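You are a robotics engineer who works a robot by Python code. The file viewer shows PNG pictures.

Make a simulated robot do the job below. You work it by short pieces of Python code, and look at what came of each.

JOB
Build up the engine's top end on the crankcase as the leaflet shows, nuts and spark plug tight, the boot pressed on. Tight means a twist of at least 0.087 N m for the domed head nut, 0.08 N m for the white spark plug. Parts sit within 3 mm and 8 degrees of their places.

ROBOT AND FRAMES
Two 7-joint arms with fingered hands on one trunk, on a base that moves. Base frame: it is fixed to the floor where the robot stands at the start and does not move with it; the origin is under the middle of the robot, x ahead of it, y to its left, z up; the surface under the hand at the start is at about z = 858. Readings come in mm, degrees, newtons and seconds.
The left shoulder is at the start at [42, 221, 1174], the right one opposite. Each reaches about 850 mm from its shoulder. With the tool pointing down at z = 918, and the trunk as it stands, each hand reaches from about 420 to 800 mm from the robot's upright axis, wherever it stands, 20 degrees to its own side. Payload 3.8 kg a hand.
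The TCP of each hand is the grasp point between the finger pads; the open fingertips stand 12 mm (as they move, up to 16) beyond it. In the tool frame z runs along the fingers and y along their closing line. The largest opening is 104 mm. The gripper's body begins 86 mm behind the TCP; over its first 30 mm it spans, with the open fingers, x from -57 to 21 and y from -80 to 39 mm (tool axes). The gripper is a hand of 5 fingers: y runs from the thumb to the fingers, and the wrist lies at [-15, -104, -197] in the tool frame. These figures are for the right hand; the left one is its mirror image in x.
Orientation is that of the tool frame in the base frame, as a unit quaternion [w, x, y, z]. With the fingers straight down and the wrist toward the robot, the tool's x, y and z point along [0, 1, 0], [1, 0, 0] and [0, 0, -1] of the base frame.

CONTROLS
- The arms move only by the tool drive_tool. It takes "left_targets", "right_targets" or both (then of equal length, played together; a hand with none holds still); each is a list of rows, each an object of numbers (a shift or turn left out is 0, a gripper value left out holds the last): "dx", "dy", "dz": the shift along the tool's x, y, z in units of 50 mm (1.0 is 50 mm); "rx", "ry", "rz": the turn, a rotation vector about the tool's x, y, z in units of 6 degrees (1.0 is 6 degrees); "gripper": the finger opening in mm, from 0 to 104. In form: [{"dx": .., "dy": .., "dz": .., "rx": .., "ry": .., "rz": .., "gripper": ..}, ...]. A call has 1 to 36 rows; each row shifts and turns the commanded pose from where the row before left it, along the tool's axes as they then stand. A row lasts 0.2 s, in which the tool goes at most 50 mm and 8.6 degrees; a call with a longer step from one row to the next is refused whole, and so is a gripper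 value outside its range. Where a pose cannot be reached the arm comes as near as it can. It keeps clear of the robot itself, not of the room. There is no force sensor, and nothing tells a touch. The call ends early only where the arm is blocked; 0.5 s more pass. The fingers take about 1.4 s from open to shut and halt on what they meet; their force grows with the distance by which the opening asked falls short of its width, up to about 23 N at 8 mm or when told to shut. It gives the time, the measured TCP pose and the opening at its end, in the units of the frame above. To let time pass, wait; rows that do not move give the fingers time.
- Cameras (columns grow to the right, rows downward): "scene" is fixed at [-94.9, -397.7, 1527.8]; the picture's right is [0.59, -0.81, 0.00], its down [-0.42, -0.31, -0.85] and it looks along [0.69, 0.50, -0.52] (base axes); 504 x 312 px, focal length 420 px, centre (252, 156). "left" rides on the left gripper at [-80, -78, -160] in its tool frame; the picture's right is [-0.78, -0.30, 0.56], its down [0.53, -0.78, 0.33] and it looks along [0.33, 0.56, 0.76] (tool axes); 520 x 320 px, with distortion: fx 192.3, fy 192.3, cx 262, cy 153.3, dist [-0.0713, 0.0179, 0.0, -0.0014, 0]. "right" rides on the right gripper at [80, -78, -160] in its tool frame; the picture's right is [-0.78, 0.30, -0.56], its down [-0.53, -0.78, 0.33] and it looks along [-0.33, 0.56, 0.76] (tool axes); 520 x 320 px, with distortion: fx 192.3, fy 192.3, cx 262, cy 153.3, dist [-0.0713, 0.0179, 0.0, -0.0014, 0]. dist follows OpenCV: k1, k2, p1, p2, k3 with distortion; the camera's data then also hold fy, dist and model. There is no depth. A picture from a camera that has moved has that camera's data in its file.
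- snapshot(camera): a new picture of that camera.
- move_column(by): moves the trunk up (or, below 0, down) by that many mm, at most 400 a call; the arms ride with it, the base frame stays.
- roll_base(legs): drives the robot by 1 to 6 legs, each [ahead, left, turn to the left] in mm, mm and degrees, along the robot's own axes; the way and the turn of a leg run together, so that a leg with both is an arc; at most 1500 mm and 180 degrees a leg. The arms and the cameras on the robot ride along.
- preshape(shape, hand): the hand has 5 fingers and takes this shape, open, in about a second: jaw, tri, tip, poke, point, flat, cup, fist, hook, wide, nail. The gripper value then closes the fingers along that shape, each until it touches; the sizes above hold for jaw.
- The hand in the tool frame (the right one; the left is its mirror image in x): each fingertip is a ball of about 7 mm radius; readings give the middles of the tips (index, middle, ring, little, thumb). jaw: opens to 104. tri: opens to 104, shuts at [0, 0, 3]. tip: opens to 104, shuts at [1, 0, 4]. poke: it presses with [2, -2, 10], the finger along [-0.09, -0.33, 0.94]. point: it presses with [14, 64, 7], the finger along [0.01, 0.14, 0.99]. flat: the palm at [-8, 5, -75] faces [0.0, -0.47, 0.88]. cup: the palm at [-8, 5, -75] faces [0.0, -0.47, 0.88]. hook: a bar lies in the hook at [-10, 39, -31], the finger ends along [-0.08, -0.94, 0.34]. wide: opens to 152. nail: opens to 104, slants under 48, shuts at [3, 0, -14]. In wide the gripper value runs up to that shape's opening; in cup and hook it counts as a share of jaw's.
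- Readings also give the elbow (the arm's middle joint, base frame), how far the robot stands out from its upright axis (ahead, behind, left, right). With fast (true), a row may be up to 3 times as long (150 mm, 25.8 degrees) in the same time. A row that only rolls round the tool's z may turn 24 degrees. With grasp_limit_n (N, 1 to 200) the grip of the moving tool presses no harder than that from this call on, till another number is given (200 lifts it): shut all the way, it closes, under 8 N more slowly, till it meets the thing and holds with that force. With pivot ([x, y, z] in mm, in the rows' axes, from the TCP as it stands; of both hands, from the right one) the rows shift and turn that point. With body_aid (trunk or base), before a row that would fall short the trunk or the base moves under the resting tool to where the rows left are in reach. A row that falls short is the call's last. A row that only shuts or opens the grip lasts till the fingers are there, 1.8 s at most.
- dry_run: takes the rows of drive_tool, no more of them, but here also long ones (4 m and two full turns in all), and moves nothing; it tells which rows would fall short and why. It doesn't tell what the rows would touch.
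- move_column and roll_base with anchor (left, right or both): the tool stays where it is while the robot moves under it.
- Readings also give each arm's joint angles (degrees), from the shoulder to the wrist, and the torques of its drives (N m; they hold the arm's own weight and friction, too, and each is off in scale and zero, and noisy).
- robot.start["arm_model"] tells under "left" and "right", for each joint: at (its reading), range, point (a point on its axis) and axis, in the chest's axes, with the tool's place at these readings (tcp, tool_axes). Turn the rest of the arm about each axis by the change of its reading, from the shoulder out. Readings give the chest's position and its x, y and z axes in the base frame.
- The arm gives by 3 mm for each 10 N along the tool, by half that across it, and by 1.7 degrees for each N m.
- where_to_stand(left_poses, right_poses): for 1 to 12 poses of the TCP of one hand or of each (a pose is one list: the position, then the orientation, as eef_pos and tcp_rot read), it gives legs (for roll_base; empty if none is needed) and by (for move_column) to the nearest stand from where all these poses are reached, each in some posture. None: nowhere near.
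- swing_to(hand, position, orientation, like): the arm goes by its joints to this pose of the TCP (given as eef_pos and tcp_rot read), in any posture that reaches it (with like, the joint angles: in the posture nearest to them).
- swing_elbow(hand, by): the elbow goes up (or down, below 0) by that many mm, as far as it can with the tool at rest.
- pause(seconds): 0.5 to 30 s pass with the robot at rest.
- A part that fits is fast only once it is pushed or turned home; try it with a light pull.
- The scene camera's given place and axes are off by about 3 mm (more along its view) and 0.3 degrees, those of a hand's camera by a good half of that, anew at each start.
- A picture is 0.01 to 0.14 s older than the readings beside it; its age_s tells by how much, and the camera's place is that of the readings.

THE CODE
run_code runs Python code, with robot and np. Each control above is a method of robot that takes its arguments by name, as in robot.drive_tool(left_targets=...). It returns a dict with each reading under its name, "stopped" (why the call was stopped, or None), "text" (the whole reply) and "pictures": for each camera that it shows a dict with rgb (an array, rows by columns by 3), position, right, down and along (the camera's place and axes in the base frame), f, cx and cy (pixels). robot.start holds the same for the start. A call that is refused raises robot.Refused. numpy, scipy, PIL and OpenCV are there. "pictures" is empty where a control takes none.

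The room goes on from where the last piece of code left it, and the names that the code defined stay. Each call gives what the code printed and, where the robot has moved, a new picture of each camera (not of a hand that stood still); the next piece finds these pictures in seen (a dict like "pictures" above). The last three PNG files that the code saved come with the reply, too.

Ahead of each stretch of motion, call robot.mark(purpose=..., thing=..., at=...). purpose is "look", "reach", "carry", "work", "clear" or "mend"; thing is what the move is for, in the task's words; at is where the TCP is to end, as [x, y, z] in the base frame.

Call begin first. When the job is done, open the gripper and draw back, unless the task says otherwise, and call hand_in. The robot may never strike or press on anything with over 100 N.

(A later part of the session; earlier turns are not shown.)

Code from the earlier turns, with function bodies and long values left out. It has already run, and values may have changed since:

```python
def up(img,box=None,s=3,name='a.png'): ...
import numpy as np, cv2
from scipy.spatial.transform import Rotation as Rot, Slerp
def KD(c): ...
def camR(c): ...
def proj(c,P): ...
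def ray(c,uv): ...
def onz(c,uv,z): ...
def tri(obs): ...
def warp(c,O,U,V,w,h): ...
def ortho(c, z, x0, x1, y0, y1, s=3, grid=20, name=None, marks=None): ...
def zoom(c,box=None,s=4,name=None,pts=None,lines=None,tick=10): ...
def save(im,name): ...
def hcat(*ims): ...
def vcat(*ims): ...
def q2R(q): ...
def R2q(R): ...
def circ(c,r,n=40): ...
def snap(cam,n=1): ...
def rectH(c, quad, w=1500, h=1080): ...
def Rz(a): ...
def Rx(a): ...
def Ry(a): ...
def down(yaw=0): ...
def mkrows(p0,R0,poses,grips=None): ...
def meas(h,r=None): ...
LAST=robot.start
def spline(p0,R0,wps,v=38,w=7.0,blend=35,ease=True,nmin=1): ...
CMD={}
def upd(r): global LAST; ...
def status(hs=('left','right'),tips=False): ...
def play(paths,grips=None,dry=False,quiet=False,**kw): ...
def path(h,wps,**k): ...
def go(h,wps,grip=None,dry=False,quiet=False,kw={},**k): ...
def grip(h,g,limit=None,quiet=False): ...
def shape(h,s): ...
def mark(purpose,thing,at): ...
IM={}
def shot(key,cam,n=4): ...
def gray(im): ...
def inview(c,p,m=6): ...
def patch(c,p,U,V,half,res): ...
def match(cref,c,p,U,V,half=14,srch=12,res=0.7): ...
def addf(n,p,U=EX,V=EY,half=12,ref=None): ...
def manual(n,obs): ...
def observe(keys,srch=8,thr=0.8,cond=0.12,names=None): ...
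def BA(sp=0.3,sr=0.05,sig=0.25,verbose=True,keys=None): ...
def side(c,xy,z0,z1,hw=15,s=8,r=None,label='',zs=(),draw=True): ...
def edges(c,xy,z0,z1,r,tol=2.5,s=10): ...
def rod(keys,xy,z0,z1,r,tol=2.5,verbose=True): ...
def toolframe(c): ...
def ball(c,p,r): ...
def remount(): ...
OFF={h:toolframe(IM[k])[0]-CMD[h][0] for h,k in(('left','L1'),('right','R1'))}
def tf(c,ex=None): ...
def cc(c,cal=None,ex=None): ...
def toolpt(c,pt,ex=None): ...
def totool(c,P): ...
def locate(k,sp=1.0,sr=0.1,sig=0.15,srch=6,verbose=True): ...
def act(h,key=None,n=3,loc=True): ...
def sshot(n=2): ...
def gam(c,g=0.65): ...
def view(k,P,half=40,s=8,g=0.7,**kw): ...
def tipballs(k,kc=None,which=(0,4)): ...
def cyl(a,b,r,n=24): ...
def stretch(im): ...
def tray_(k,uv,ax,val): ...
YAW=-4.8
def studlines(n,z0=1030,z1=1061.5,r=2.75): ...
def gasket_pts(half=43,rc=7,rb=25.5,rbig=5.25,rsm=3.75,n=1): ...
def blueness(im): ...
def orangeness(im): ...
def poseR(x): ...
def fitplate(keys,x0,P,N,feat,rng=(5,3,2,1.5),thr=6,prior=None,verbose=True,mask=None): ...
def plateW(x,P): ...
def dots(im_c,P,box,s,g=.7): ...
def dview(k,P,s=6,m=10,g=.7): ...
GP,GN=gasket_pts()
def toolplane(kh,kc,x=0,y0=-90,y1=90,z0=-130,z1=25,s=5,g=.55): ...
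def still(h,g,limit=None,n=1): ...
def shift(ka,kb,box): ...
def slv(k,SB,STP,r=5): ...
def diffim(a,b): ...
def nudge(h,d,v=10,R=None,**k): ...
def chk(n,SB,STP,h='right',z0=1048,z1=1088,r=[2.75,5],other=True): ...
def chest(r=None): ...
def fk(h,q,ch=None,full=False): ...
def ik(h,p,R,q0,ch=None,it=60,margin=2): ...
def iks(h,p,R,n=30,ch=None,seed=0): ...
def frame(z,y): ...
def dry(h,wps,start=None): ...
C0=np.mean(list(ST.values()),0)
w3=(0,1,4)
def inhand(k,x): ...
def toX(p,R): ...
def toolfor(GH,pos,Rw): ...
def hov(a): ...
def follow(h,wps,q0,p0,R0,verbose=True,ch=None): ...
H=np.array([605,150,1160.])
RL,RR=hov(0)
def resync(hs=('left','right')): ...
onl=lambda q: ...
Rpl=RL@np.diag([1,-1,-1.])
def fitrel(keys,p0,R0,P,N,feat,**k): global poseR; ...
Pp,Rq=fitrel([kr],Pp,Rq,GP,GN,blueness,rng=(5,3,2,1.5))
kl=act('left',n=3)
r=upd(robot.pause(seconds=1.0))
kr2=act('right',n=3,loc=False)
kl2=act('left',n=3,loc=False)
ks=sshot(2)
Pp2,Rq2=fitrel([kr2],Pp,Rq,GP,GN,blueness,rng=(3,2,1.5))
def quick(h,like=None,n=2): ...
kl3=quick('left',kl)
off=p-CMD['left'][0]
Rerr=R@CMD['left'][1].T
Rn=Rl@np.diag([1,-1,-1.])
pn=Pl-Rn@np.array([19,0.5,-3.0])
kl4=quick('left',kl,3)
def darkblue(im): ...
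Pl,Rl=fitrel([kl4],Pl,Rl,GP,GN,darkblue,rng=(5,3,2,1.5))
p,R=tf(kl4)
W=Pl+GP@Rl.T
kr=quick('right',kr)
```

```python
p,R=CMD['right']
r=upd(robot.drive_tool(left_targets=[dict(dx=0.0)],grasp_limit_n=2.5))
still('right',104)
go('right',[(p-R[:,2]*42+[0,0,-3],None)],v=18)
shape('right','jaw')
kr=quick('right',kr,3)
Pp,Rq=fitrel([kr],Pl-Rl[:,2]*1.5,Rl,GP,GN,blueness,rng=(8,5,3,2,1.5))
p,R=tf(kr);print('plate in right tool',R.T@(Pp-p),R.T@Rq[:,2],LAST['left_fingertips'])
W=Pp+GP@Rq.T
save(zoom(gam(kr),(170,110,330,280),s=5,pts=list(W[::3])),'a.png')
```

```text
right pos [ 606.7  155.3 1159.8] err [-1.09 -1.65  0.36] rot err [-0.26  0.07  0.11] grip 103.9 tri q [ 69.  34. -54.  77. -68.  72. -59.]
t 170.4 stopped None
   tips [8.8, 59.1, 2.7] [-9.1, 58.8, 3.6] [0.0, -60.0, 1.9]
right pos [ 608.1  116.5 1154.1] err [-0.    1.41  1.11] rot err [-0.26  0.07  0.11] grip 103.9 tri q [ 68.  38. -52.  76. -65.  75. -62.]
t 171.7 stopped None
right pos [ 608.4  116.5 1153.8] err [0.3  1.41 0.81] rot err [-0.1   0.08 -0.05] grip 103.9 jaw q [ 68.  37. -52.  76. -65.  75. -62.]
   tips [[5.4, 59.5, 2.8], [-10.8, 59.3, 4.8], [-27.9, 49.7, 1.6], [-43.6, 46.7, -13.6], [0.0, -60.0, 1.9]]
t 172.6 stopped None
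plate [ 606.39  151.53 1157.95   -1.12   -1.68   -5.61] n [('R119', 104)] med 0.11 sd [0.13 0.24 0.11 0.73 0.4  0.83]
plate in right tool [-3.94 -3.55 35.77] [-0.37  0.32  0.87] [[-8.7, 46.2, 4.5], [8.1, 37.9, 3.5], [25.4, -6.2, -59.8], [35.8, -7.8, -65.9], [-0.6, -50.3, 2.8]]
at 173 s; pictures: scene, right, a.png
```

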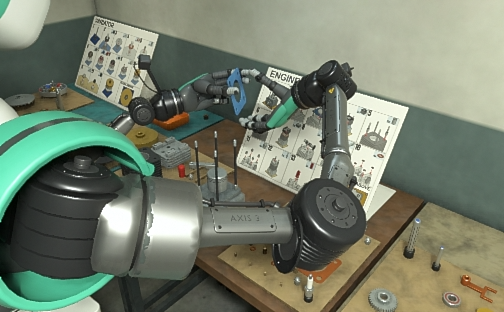

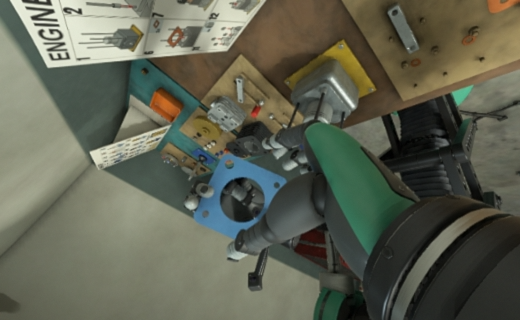

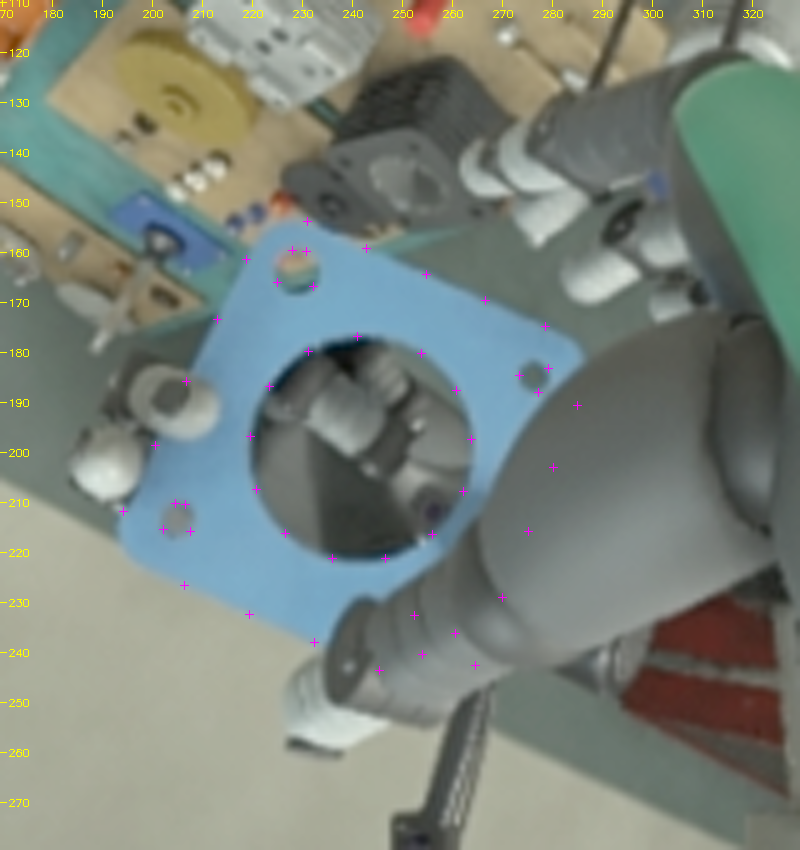

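```python
pL,RLm=CMD['left']
RRn=RR@Rx(-10)@np.eye(3)
if RRn[2,2]>0: RRn=RR@Rx(10)
print(RRn[:,2])
Rdes=RRn@(RR.T@Rpl)                # plate frame square to the new right tool
dR=Rdes@Rq.T;print(Rot.from_matrix(dR).as_rotvec(degrees=True))
pL2=Pp+dR@(pL-Pp);RL2=dR@RLm
p,R=tf(kr);offR=p-CMD['right'][0];RerrR=R@CMD['right'][1].T
pn=Pp-RRn@np.array([3,0,22])
pl=path('left',[(pL2,RL2)],v=8,w=4);pr=path('right',[(pn-offR,RerrR.T@RRn)],v=8,w=3,nmin=len(pl))
play({'left':pl,'right':pr})
kr=quick('right',kr,3)
Pp,Rq=fitrel([kr],Pp,Rdes,GP,GN,blueness,rng=(6,4,3,2,1.5))
p,R=tf(kr);print('plate in right tool',R.T@(Pp-p),R.T@Rq[:,2],Rot.from_matrix(R.T@Rq@(RR.T@Rpl).T).as_rotvec(degrees=True),LAST['left_fingertips'],LAST['right_fingertips'])
W=Pp+GP@Rq.T
save(zoom(gam(kr),(170,110,330,280),s=5,pts=list(W[::3]),lines=tipballs(kr,which=range(5))),'a.png')
```

```text
[ 0.    0.98 -0.17]
[  4.96   1.54 -22.32]
left pos [ 604.1  143.1 1179.4] err [ 0.39 -0.98 -0.4 ] rot err [-0.15  0.07  0.06] grip 75.2 tri q [ 44.  37. -45. 100.  94. -16.  56.]
right pos [ 599.8  126.6 1165. ] err [-1.13 -2.2   1.98] rot err [-0.11 -0.03  0.02] grip 103.9 jaw q [ 77.  36. -58.  78. -74.  81. -51.]
t 174.5 stopped None
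plate [ 605.47  149.63 1160.1    -1.04    0.04   -0.83] n [('R120', 105)] med 0.20 sd [0.14 0.35 0.2  0.33 0.15 0.29]
plate in right tool [ 3.43 -1.14 23.54] [0.01 0.02 1.  ] [-1.32  0.63  0.3 ] [[-9.4, 45.5, 4.4], [8.1, 37.9, 3.5], [25.4, -6.2, -59.8], [35.8, -7.8, -65.9], [0.1, -47.6, 2.8]] [[5.4, 59.5, 2.8], [-10.8, 59.3, 4.8], [-27.1, 58.5, 0.8], [-42.5, 57.5, -19.4], [0.0, -60.0, 1.9]]
at 174 s; pictures: scene, right, left, a.png
```

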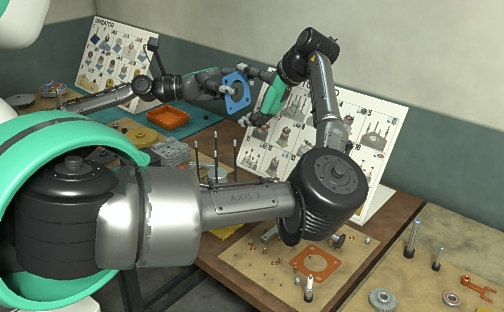

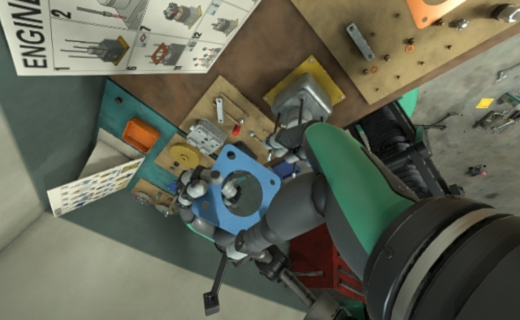

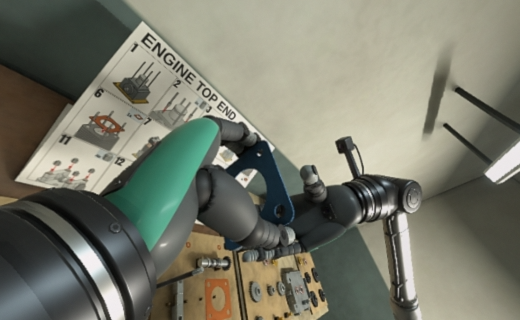

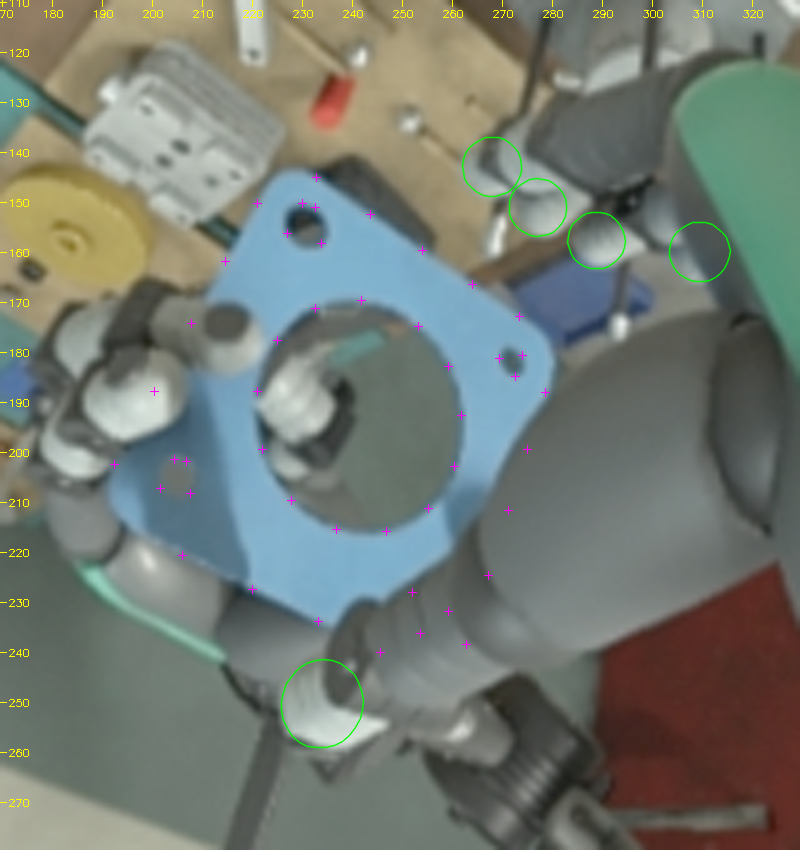

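```python
import glob
print(CMD, OFF)
print(Pp,Rq, H if 'H' in globals() else None)
k=quick('right',n=2); kl=quick('left',n=2); ks=sshot()
print(k,kl,ks)
save(vcat(hcat(zoom(gam(k),s=2,tick=0),),zoom(gam(kl),s=2,tick=0)),'a.png')
save(zoom(gam(ks),s=2.5,tick=20),'b.png')
```

```text
{'left': (array([ 603.71,  144.08, 1179.8 ]), array([[-0.03,  1.  , -0.  ],
       [-0.07, -0.01, -1.  ],
       [-1.  , -0.03,  0.07]])), 'right': (array([ 600.93,  128.8 , 1163.02]), array([[ 1.  ,  0.  , -0.  ],
       [ 0.  , -0.17,  0.99],
       [ 0.  , -0.99, -0.17]]))} {'left': array([1.31, 0.29, 0.49]), 'right': array([-2.69, -0.65,  1.86])}
[ 605.47  149.63 1160.1 ] [[-0.   -1.    0.01]
 [-0.19  0.01  0.98]
 [-0.98  0.   -0.19]] [ 605.  150. 1160.]
R121 L122 S123
at 174 s; pictures: a.png, b.png
```

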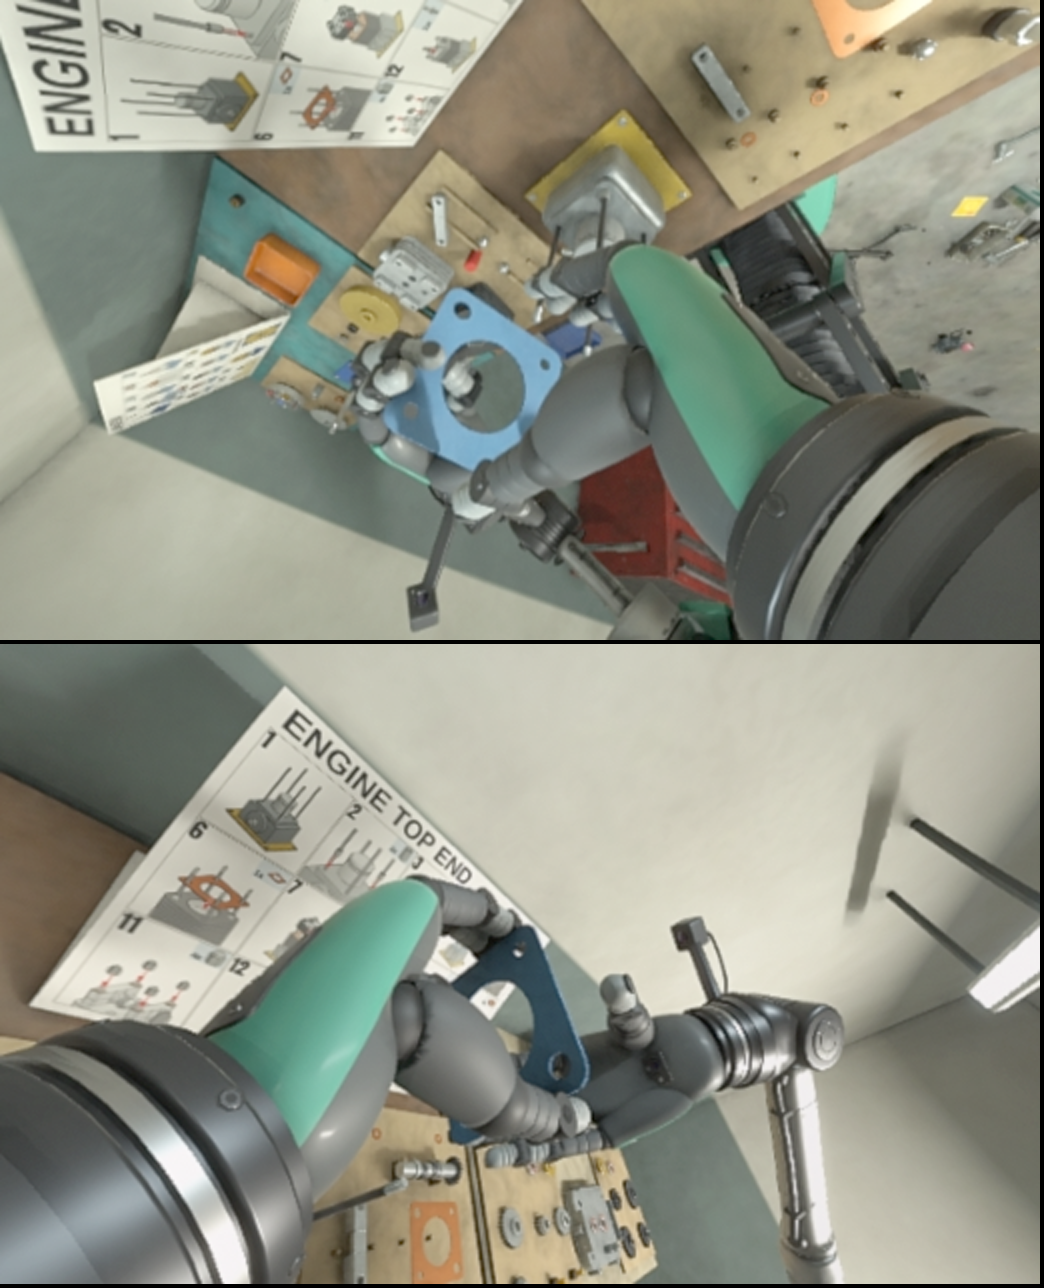

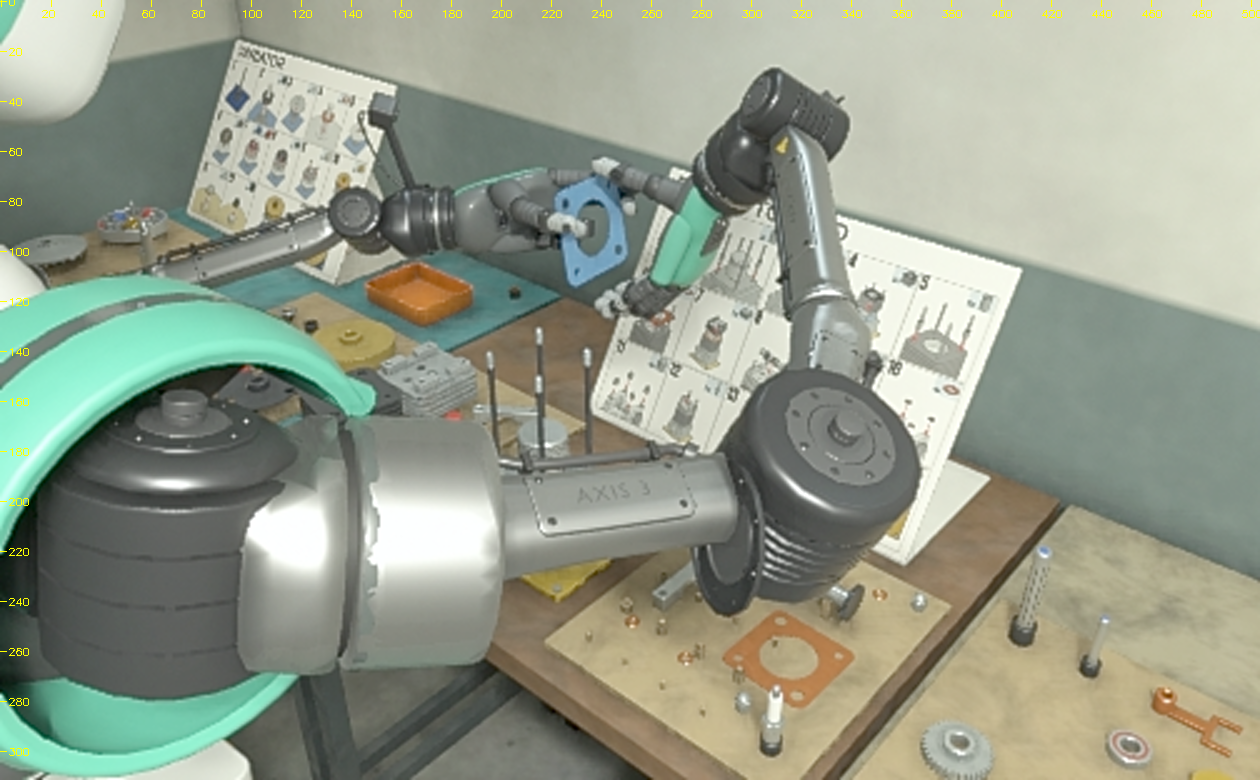

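```python
kr='R121'
p,R=fitrel([kr],Pp,Rq,GP,GN,blueness)
t,Q=tf(kr)
print('plate in right tool',totool(kr,p)); print(Q.T@R)
print('tool meas',t, 'cmd',CMD['right'][0])
n=Q.T@R[:,2]; print('normal in tool',n, np.degrees(np.arctan2(n[1],abs(n[2]))),np.degrees(np.arctan2(n[0],abs(n[2]))))
print('left tips in right tool',totool(kr,toolpt(IM['L122'],IM['L122']['tips'])))
save(dview(kr,p+GP@R.T,s=7,m=25),'a.png')
```

```text
plate [ 603.26  149.95 1162.18    0.     -0.15   -0.03] n [('R121', 105)] med 0.20 sd [0.14 0.36 0.2  0.33 0.15 0.29]
plate in right tool [ 3.41 -1.15 23.5 ]
[[-0.   -1.    0.01]
 [ 1.   -0.    0.02]
 [-0.02  0.01  1.  ]]
tool meas [ 599.8  126.6 1165. ] cmd [ 600.93  128.8  1163.02]
normal in tool [0.01 0.02 1.  ] 1.3460978022386343 0.7399090370024508
left tips in right tool [[ 50.12 -24.13   8.53]
 [ 41.87  -7.12  11.22]
 [ -2.64   1.92  75.93]
 [ -4.61  11.58  83.07]
 [-43.27 -18.38  11.05]]
at 174 s; pictures: a.png
```

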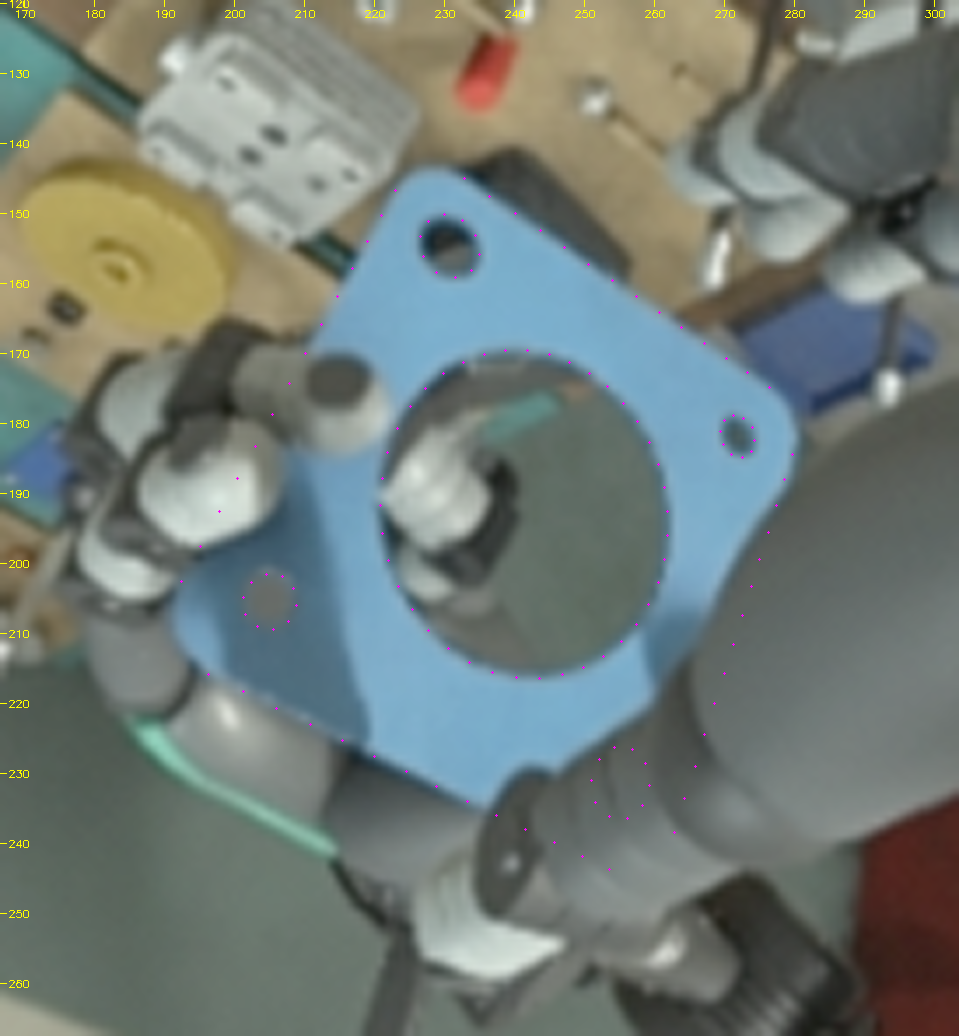

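```python
Pp,Rq=p,R
t,Q=tf(kr)
Qn=Q@Rx(-2.6)@Ry(0.7)
print('normal in new tool',Qn.T@Rq[:,2])
tn=Pp-Qn@np.array([3,0,-6.])
OFFr=t-CMD['right'][0]; dR=Q@CMD['right'][1].T
print(tn,OFFr,Rot.from_matrix(dR).as_rotvec(degrees=True))
mark('reach','blue gasket',tn)
go('right',[(tn-OFFr,dR.T@Qn)],v=12,w=2)
kr=quick('right',n=2)
p,R=fitrel([kr],Pp,Rq,GP,GN,blueness)
t,Q=tf(kr);print('plate in right tool',totool(kr,p),'normal',Q.T@R[:,2])
kl=quick('left',n=2)
save(hcat(dview(kr,p+GP@R.T,s=5,m=35),view(kl,p,60,6,0.6)),'a.png')
```

```text
normal in new tool [ 0.   -0.02  1.  ]
[ 600.34  155.86 1160.89] [-1.13 -2.2   1.98] [ 0.01 -0.04 -0.25]
right pos [ 601.3  156.2 1160.7] err [-0.17 -1.86  1.79] rot err [ 0.21 -0.16  0.33] grip 103.9 jaw q [ 78.  32. -60.  78. -77.  80. -48.]
t 175.7 stopped None
plate [ 603.78  150.61 1160.85   -0.51    0.15    0.83] n [('R124', 82)] med 0.19 sd [0.17 0.42 0.32 0.34 0.16 0.27]
plate in right tool [ 2.54  1.05 -5.47] normal [-0.01 -0.01  1.  ]
at 176 s; pictures: scene, right, a.png
```

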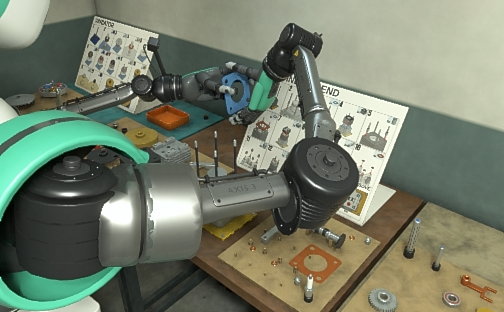

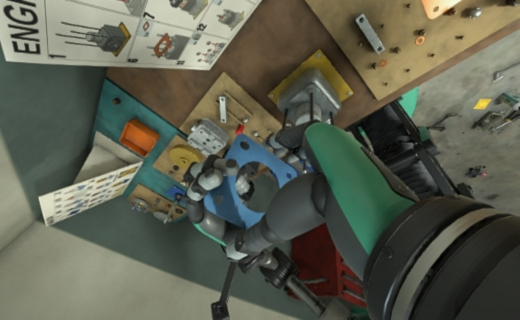

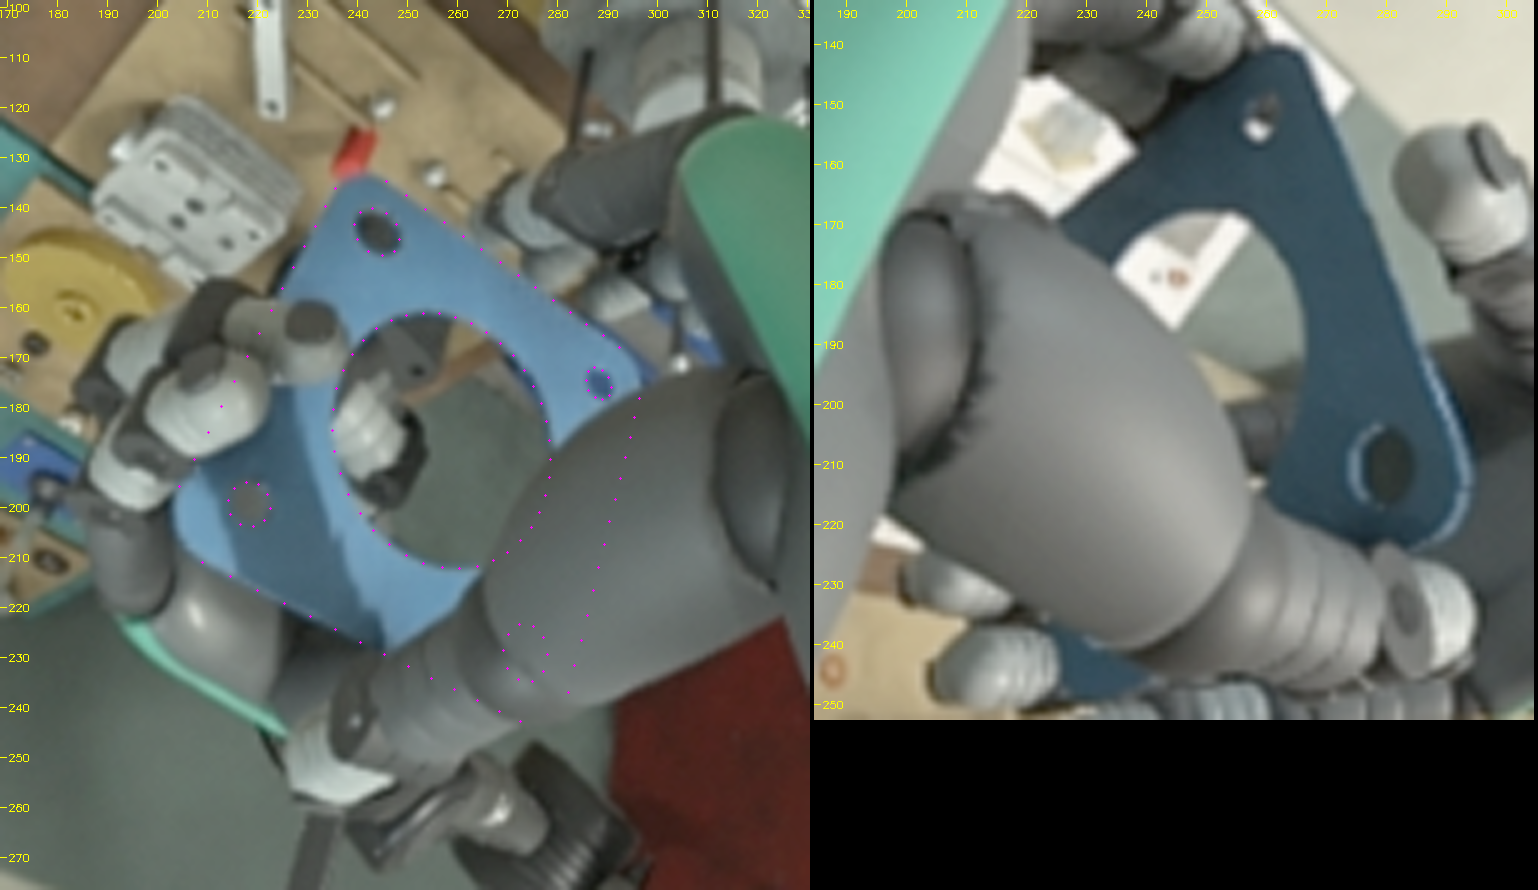

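```python
Pp,Rq=p,R
for i in range(3):
    still('right',0,3,1)
    print(LAST['right_gripper_width'],LAST['right_fingertips'],LAST['time_s'])
    if i>0 and abs(LAST['right_gripper_width']-w0)<0.3: break
    w0=LAST['right_gripper_width']
kr=quick('right',n=2)
p,R=fitrel([kr],Pp,Rq,GP,GN,blueness)
t,Q=tf(kr);print('plate in right tool',totool(kr,p),'normal',Q.T@R[:,2])
kl=quick('left',n=2)
save(hcat(dview(kr,p+GP@R.T,s=5,m=35),view(kl,p,70,6,0.6)),'a.png')
```

```text
right pos [ 601.2  155.9 1160.6] err [-0.27 -2.16  1.69] rot err [ 0.21 -0.16  0.33] grip 88.4 jaw q [ 78.  32. -60.  78. -77.  80. -48.]
t 177.0 stopped None
   tips [5.7, 56.5, 3.7] [-11.7, 42.9, 3.5] [-0.1, -53.2, 3.1]
88.4 [[5.7, 56.5, 3.7], [-11.7, 42.9, 3.5], [-26.8, 46.5, 0.3], [-42.3, 49.9, -15.2], [-0.1, -53.2, 3.1]] 177.0
right pos [ 601.3  156.  1161. ] err [-0.17 -2.06  2.09] rot err [ 0.28 -0.25  0.26] grip 88.2 jaw q [ 78.  32. -60.  78. -77.  80. -48.]
t 177.4 stopped None
   tips [5.7, 53.6, 3.5] [-10.6, 44.9, 4.5] [0.0, -49.8, 4.0]
88.2 [[5.7, 53.6, 3.5], [-10.6, 44.9, 4.5], [-26.1, 46.8, -0.2], [-43.0, 47.1, -13.9], [0.0, -49.8, 4.0]] 177.4
plate [ 603.8   150.45 1161.24    0.5     0.34    0.18] n [('R126', 78)] med 0.20 sd [0.16 0.44 0.33 0.35 0.17 0.28]
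plate in right tool [ 2.55  0.94 -5.45] normal [-0.02 -0.02  1.  ]
at 177 s; pictures: scene, right, left, a.png
```

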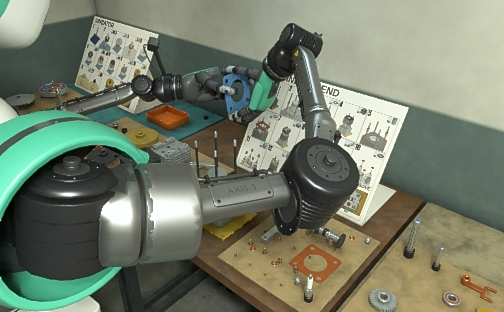

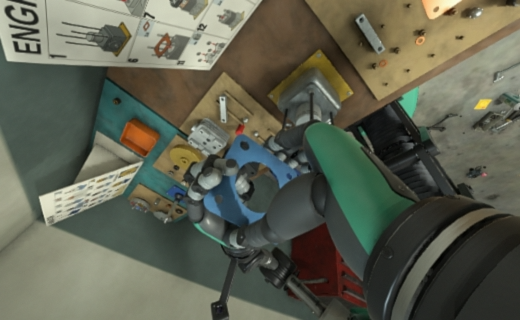

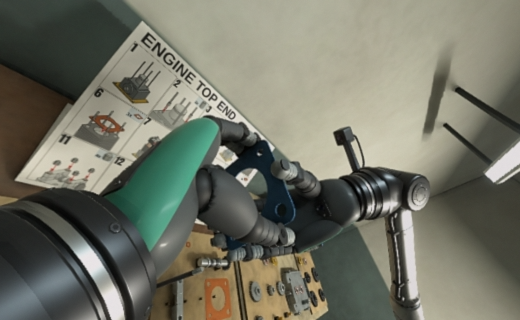

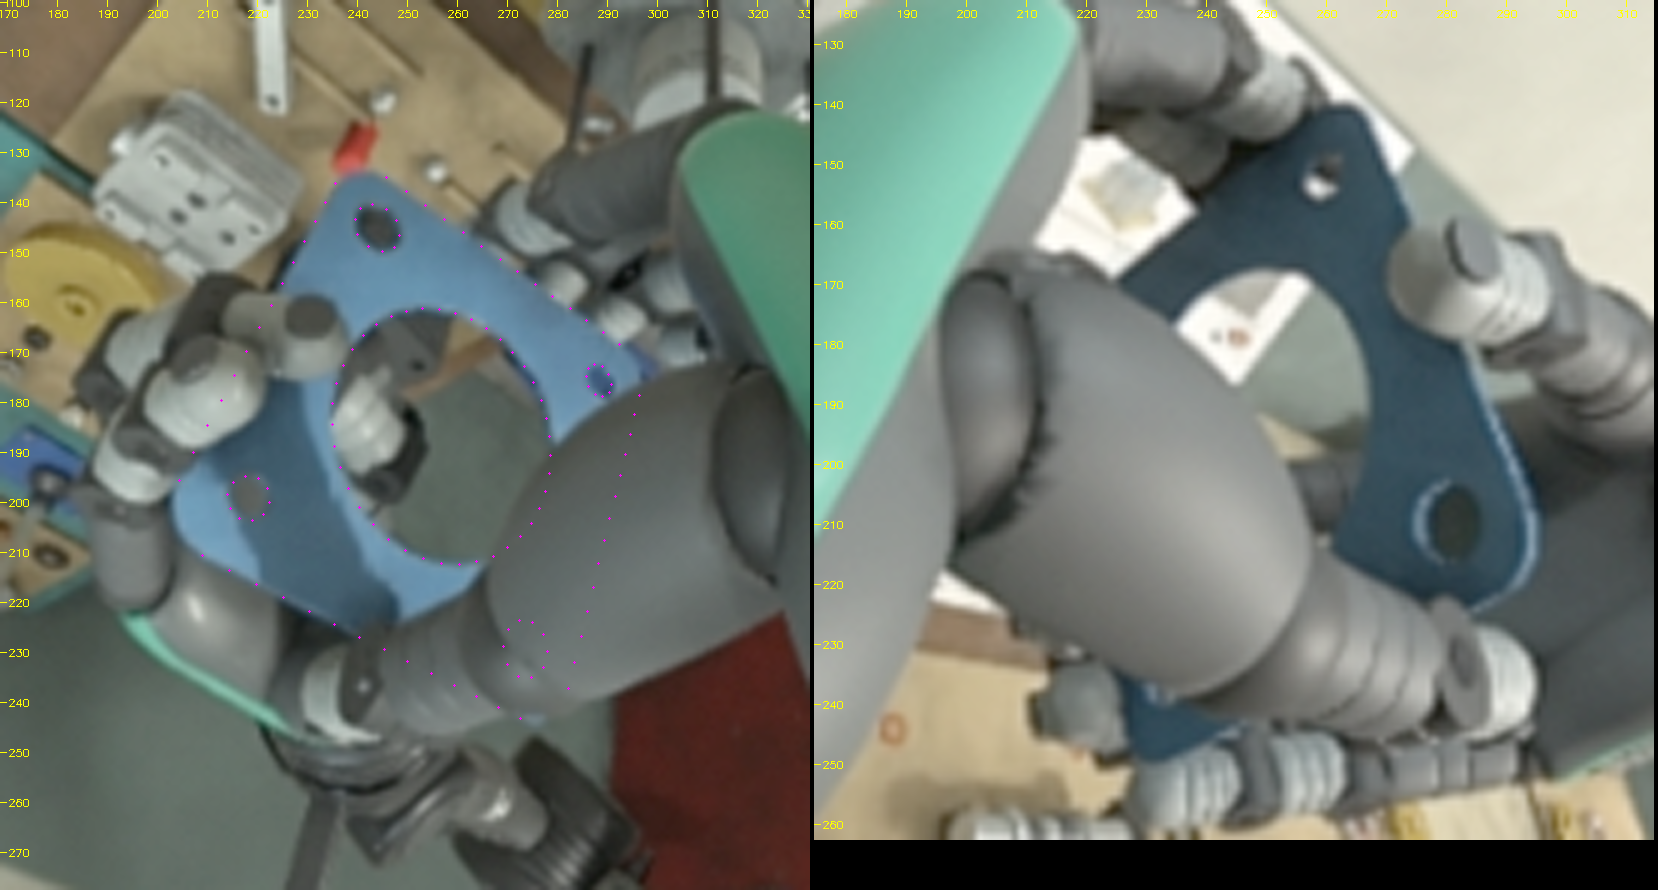

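```python
for i in range(2):
    still('right',0,3,2)
    print(LAST['right_gripper_width'],LAST['right_fingertips'],LAST['time_s'])
kr=quick('right',n=2)
p,R=fitrel([kr],Pp,Rq,GP,GN,blueness)
t,Q=tf(kr);print('plate in right tool',totool(kr,p),'normal',Q.T@R[:,2])
kl=quick('left',n=2)
save(hcat(dview(kr,p+GP@R.T,s=5,m=35),view(kl,p,70,6,0.6)),'a.png')
```

```text
right pos [ 601.3  155.9 1160.9] err [-0.17 -2.16  1.99] rot err [ 0.28 -0.25  0.26] grip 88.1 jaw q [ 78.  32. -60.  78. -77.  80. -48.]
t 178.3 stopped None
   tips [5.7, 53.6, 3.5] [-10.6, 44.9, 4.5] [0.0, -49.8, 4.0]
88.1 [[5.7, 53.6, 3.5], [-10.6, 44.9, 4.5], [-26.1, 46.8, -0.2], [-41.6, 46.7, -13.8], [0.0, -49.8, 4.0]] 178.3
right pos [ 601.2  156.  1160.9] err [-0.27 -2.06  1.99] rot err [ 0.12 -0.25  0.25] grip 88.1 jaw q [ 78.  32. -60.  78. -77.  80. -48.]
t 178.8 stopped None
   tips [5.7, 53.6, 3.5] [-10.6, 44.9, 4.5] [0.0, -49.8, 4.0]
88.1 [[5.7, 53.6, 3.5], [-10.6, 44.9, 4.5], [-26.1, 46.8, -0.2], [-41.6, 46.7, -13.8], [0.0, -49.8, 4.0]] 178.8
plate [ 603.74  150.39 1161.32    0.18    0.66   -0.  ] n [('R128', 79)] med 0.21 sd [0.18 0.46 0.35 0.36 0.17 0.27]
plate in right tool [ 2.6   0.78 -5.54] normal [-0.01 -0.01  1.  ]
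at 179 s; pictures: scene, left, a.png
```

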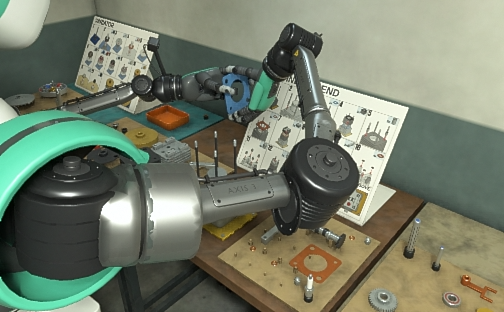

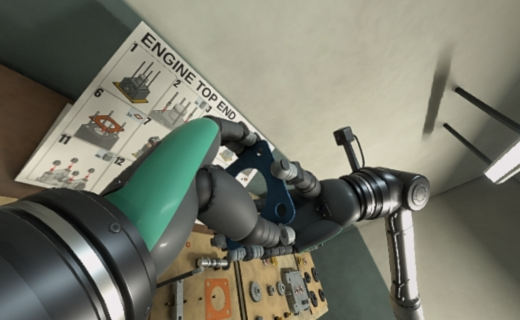

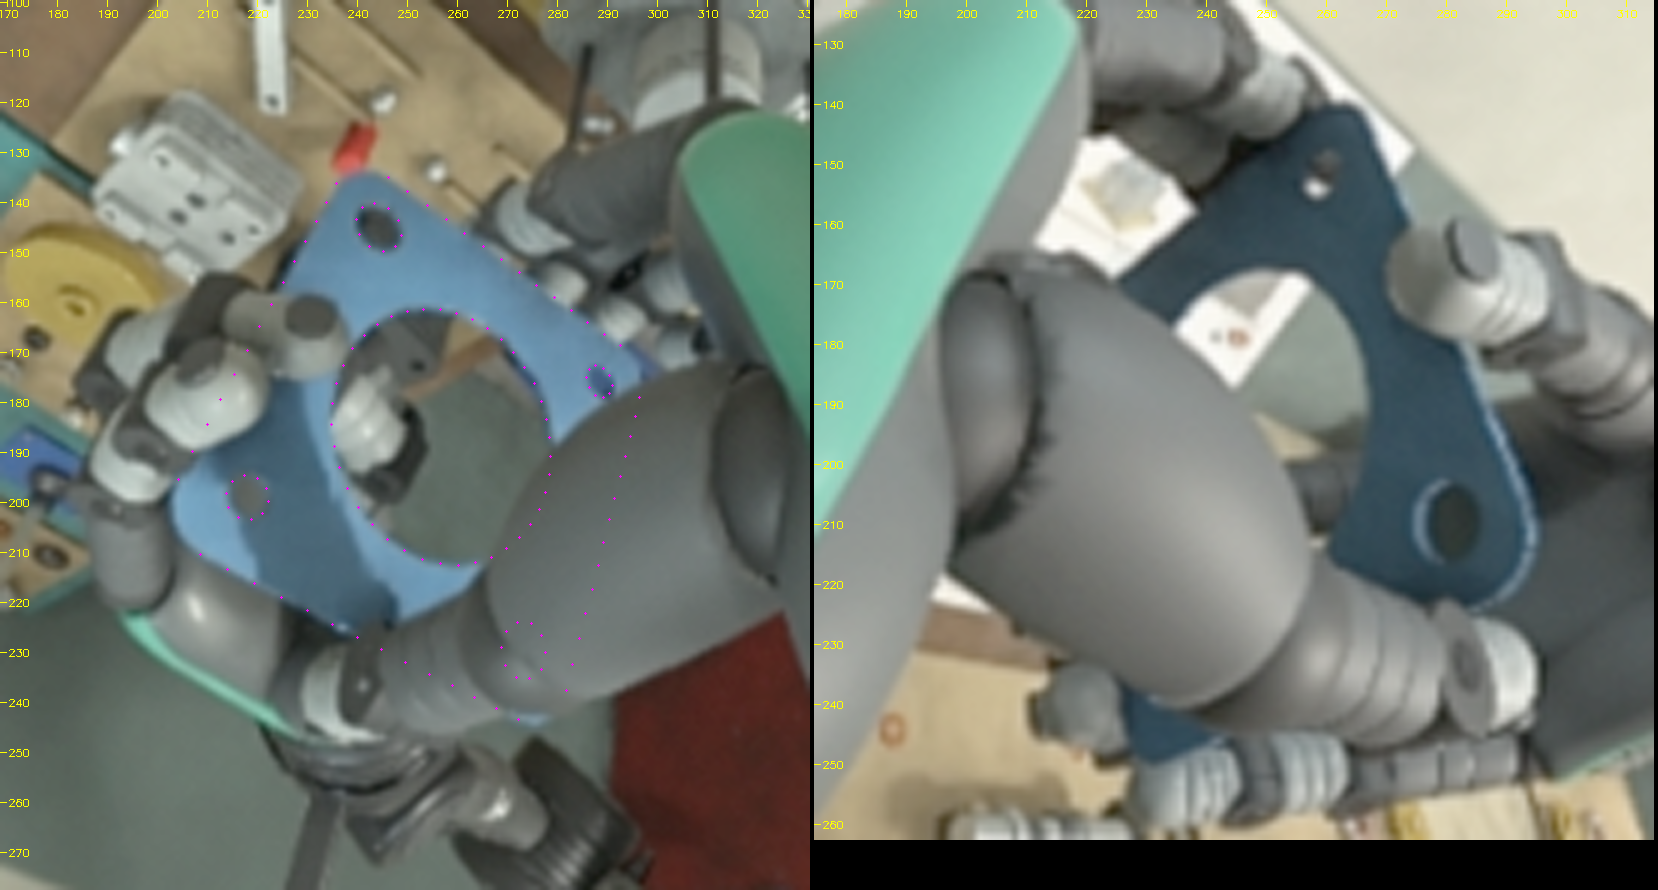

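```python
Pp,Rq=p,R
mark('clear','blue gasket',meas('left')[0]+np.array([0,50,0]))
still('left',104,None,1)
print(LAST['left_fingertips'],LAST['right_fingertips'])
kr=quick('right',n=2)
p,R=fitrel([kr],Pp,Rq,GP,GN,blueness)
t,Q=tf(kr);print('plate in right tool',totool(kr,p),'normal',Q.T@R[:,2])
kl=quick('left',n=2)
save(hcat(dview(kr,p+GP@R.T,s=5,m=35),view(kl,p,70,6,0.6)),'a.png')
```

```text
left pos [ 603.9  142.9 1179.6] err [ 0.19 -1.18 -0.2 ] rot err [-0.09  0.13  0.11] grip 99.8 tri q [ 44.  37. -45. 100.  94. -16.  56.]
t 180.4 stopped None
   tips [-8.7, 59.2, 3.5] [8.4, 58.1, 4.0] [-0.8, -58.4, 2.1]
[[-8.7, 59.2, 3.5], [8.4, 58.1, 4.0], [24.9, -7.3, -55.9], [37.0, -8.0, -62.4], [-0.8, -58.4, 2.1]] [[5.7, 53.6, 3.5], [-10.6, 44.9, 4.5], [-26.1, 46.8, -0.2], [-41.6, 46.7, -13.8], [0.3, -48.8, 4.3]]
plate [ 604.11  149.36 1161.32   -0.17    0.89   -0.62] n [('R130', 85)] med 0.19 sd [0.14 0.42 0.32 0.33 0.17 0.28]
plate in right tool [ 2.88  0.98 -6.45] normal [-0.01 -0.01  1.  ]
at 180 s; pictures: scene, left, a.png
```

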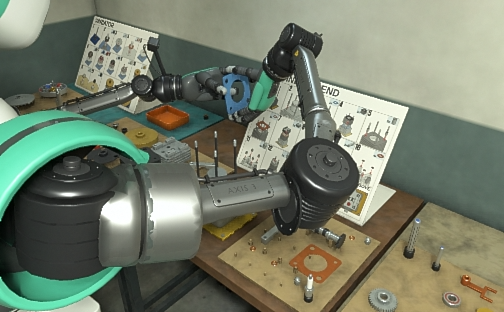

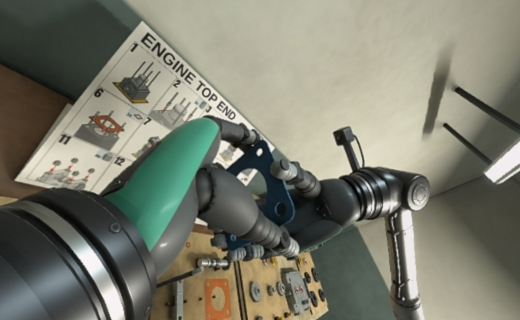

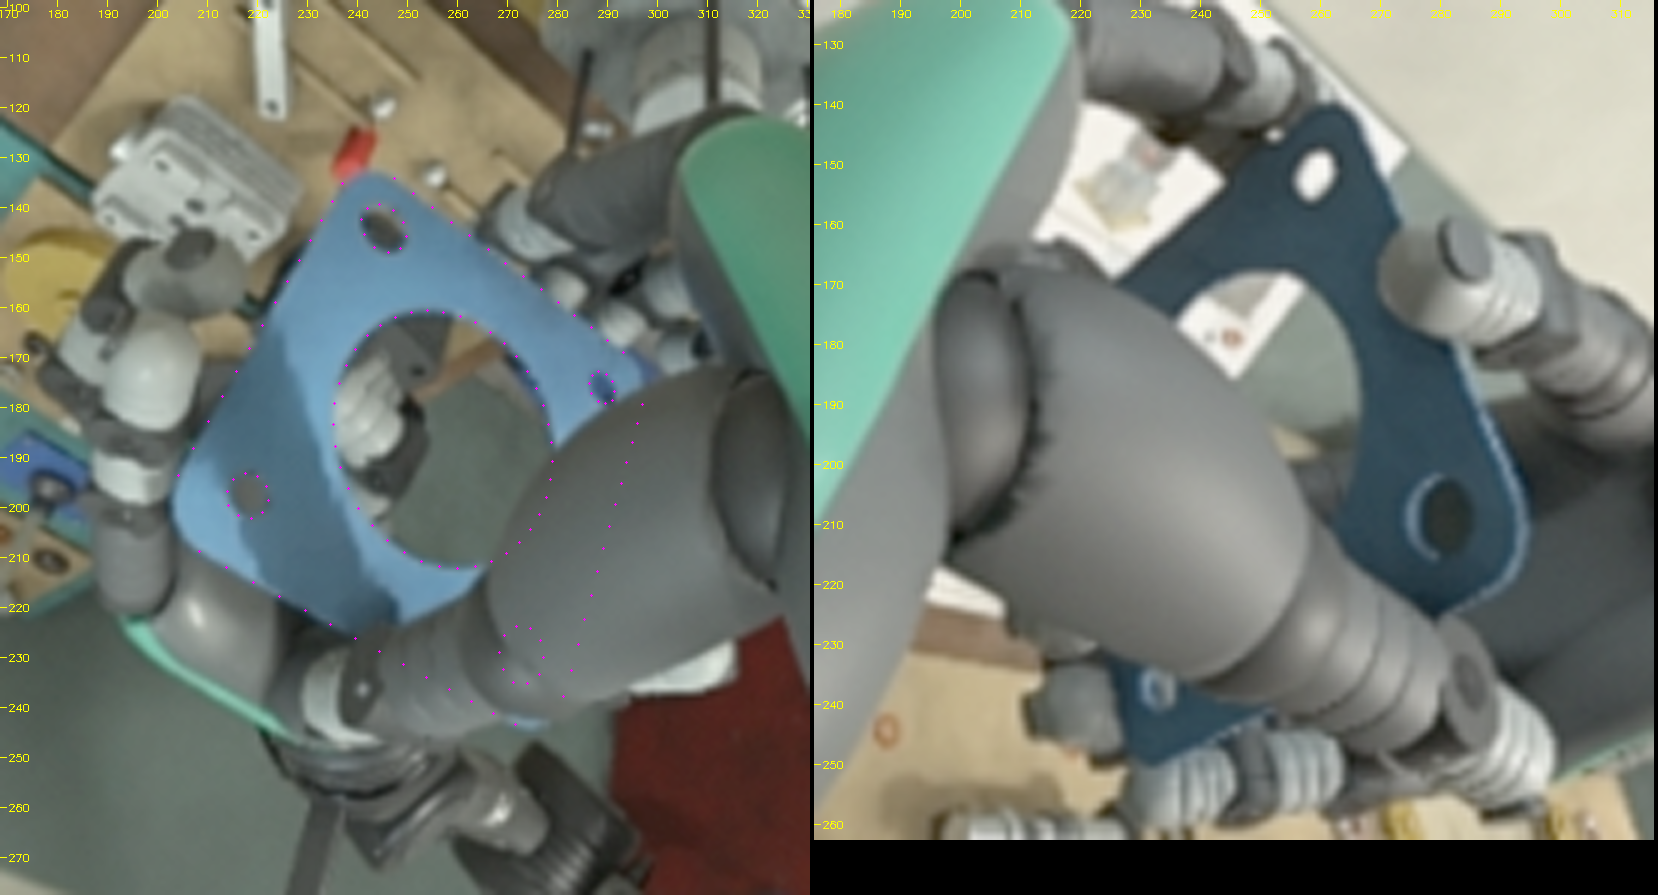

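```python
pl,Rl=CMD['left']
pr,Rr=CMD['right']
GH=(totool(kr,p),Q.T@R)
Rdn=down(-90+YAW)
tgtR=np.array([C0[0],C0[1],1100.])-Rdn@np.array([GH[0][0],GH[0][1],0])
pL=path('left',[(pl-Rl[:,2]*55,Rl),(np.array([570,330,1165.]),Slerp([0,1],Rot.from_matrix([Rl,down(YAW)]))(0.35).as_matrix()),(np.array([525,475,1080.]),down(YAW))],v=30,w=6.5)
pR=[(pr,Rr)]*4+path('right',[(np.array([585,150,1160.]),Slerp([0,1],Rot.from_matrix([Rr,Rdn]))(0.3).as_matrix()),(np.array([tgtR[0],tgtR[1],1135.]),Rdn),(tgtR,Rdn)],v=20,w=5)
print(len(pL),len(pR))
play({'left':list(pL),'right':list(pR)},dry=True)
```

```text
18 23
every row is in reach
left fingertips at the last pose, as now bent (base frame): [[584.0, 460.0, 1077.0], [584.0, 477.0, 1076.0], [521.0, 500.0, 1136.0], [521.0, 512.0, 1142.0], [467.0, 478.0, 1078.0]]
right fingertips at the last pose, as now bent (base frame): [[528.0, 103.0, 1097.0], [512.0, 113.0, 1097.0], [495.0, 113.0, 1101.0], [480.0, 114.0, 1115.0], [530.0, 206.0, 1097.0]]
at 180 s; pictures: scene
```

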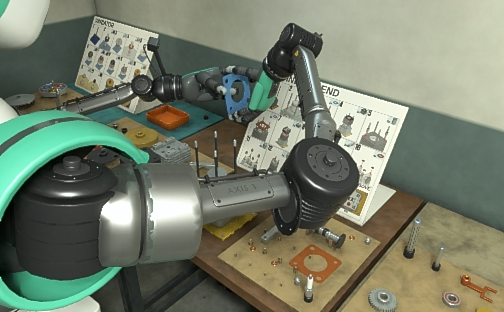

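```python
mark('carry','blue gasket',tgtR)
play({'left':list(pL),'right':list(pR)})
print(LAST['right_fingertips'])
kr=act('right',n=2)
t,Q=tf(kr)
p,R=fitrel([kr],t+Q@GH[0],Q@GH[1],GP,GN,blueness)
print('plate in right tool',totool(kr,p),'normal',Q.T@R[:,2],'world',p,R)
ks=sshot()
save(hcat(dview(kr,p+GP@R.T,s=5,m=35),view(ks,p,50,8,0.8)),'a.png')
```

```text
left pos [ 524.8  475.4 1080.1] err [-0.2  0.4  0.1] rot err [-0.16  0.01  0.34] grip 99.9 tri q [ 52.  78. -42. 118.  67. -68.  34.]
right pos [ 526.4  158.  1101.9] err [-0.73 -0.27  1.9 ] rot err [-0.   -0.11  0.1 ] grip 80.5 jaw q [ 110.   -4. -109.   64.  -80.  115.  -25.]
t 185.5 stopped None
[[4.9, 50.7, 4.2], [-11.7, 40.0, 3.6], [-26.6, 46.3, -0.1], [-42.0, 44.1, -12.7], [-0.2, -47.4, 3.9]]
R132 n 53 ex [ 1.3   0.7  -1.34 -0.07  0.08 -0.05] sd [0.22 0.2  0.25] med 0.12
   R132 tool [ 527.7   158.7  1100.56] - cmd [0.58 0.44 0.56] rot [-0.05 -0.36 -0.06]
plate [ 530.15  156.11 1107.42   -0.8     9.87    0.64] n [('R132', 91)] med 0.19 sd [0.16 0.19 0.47 0.4  0.29 0.11]
plate in right tool [ 2.7   2.38 -6.85] normal [-0.18  0.02  0.98] world [ 530.15  156.11 1107.42] [[-0.11 -0.98 -0.17]
 [-0.99  0.11 -0.01]
 [ 0.02  0.17 -0.99]]
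at 185 s; pictures: scene, right, left, a.png
```

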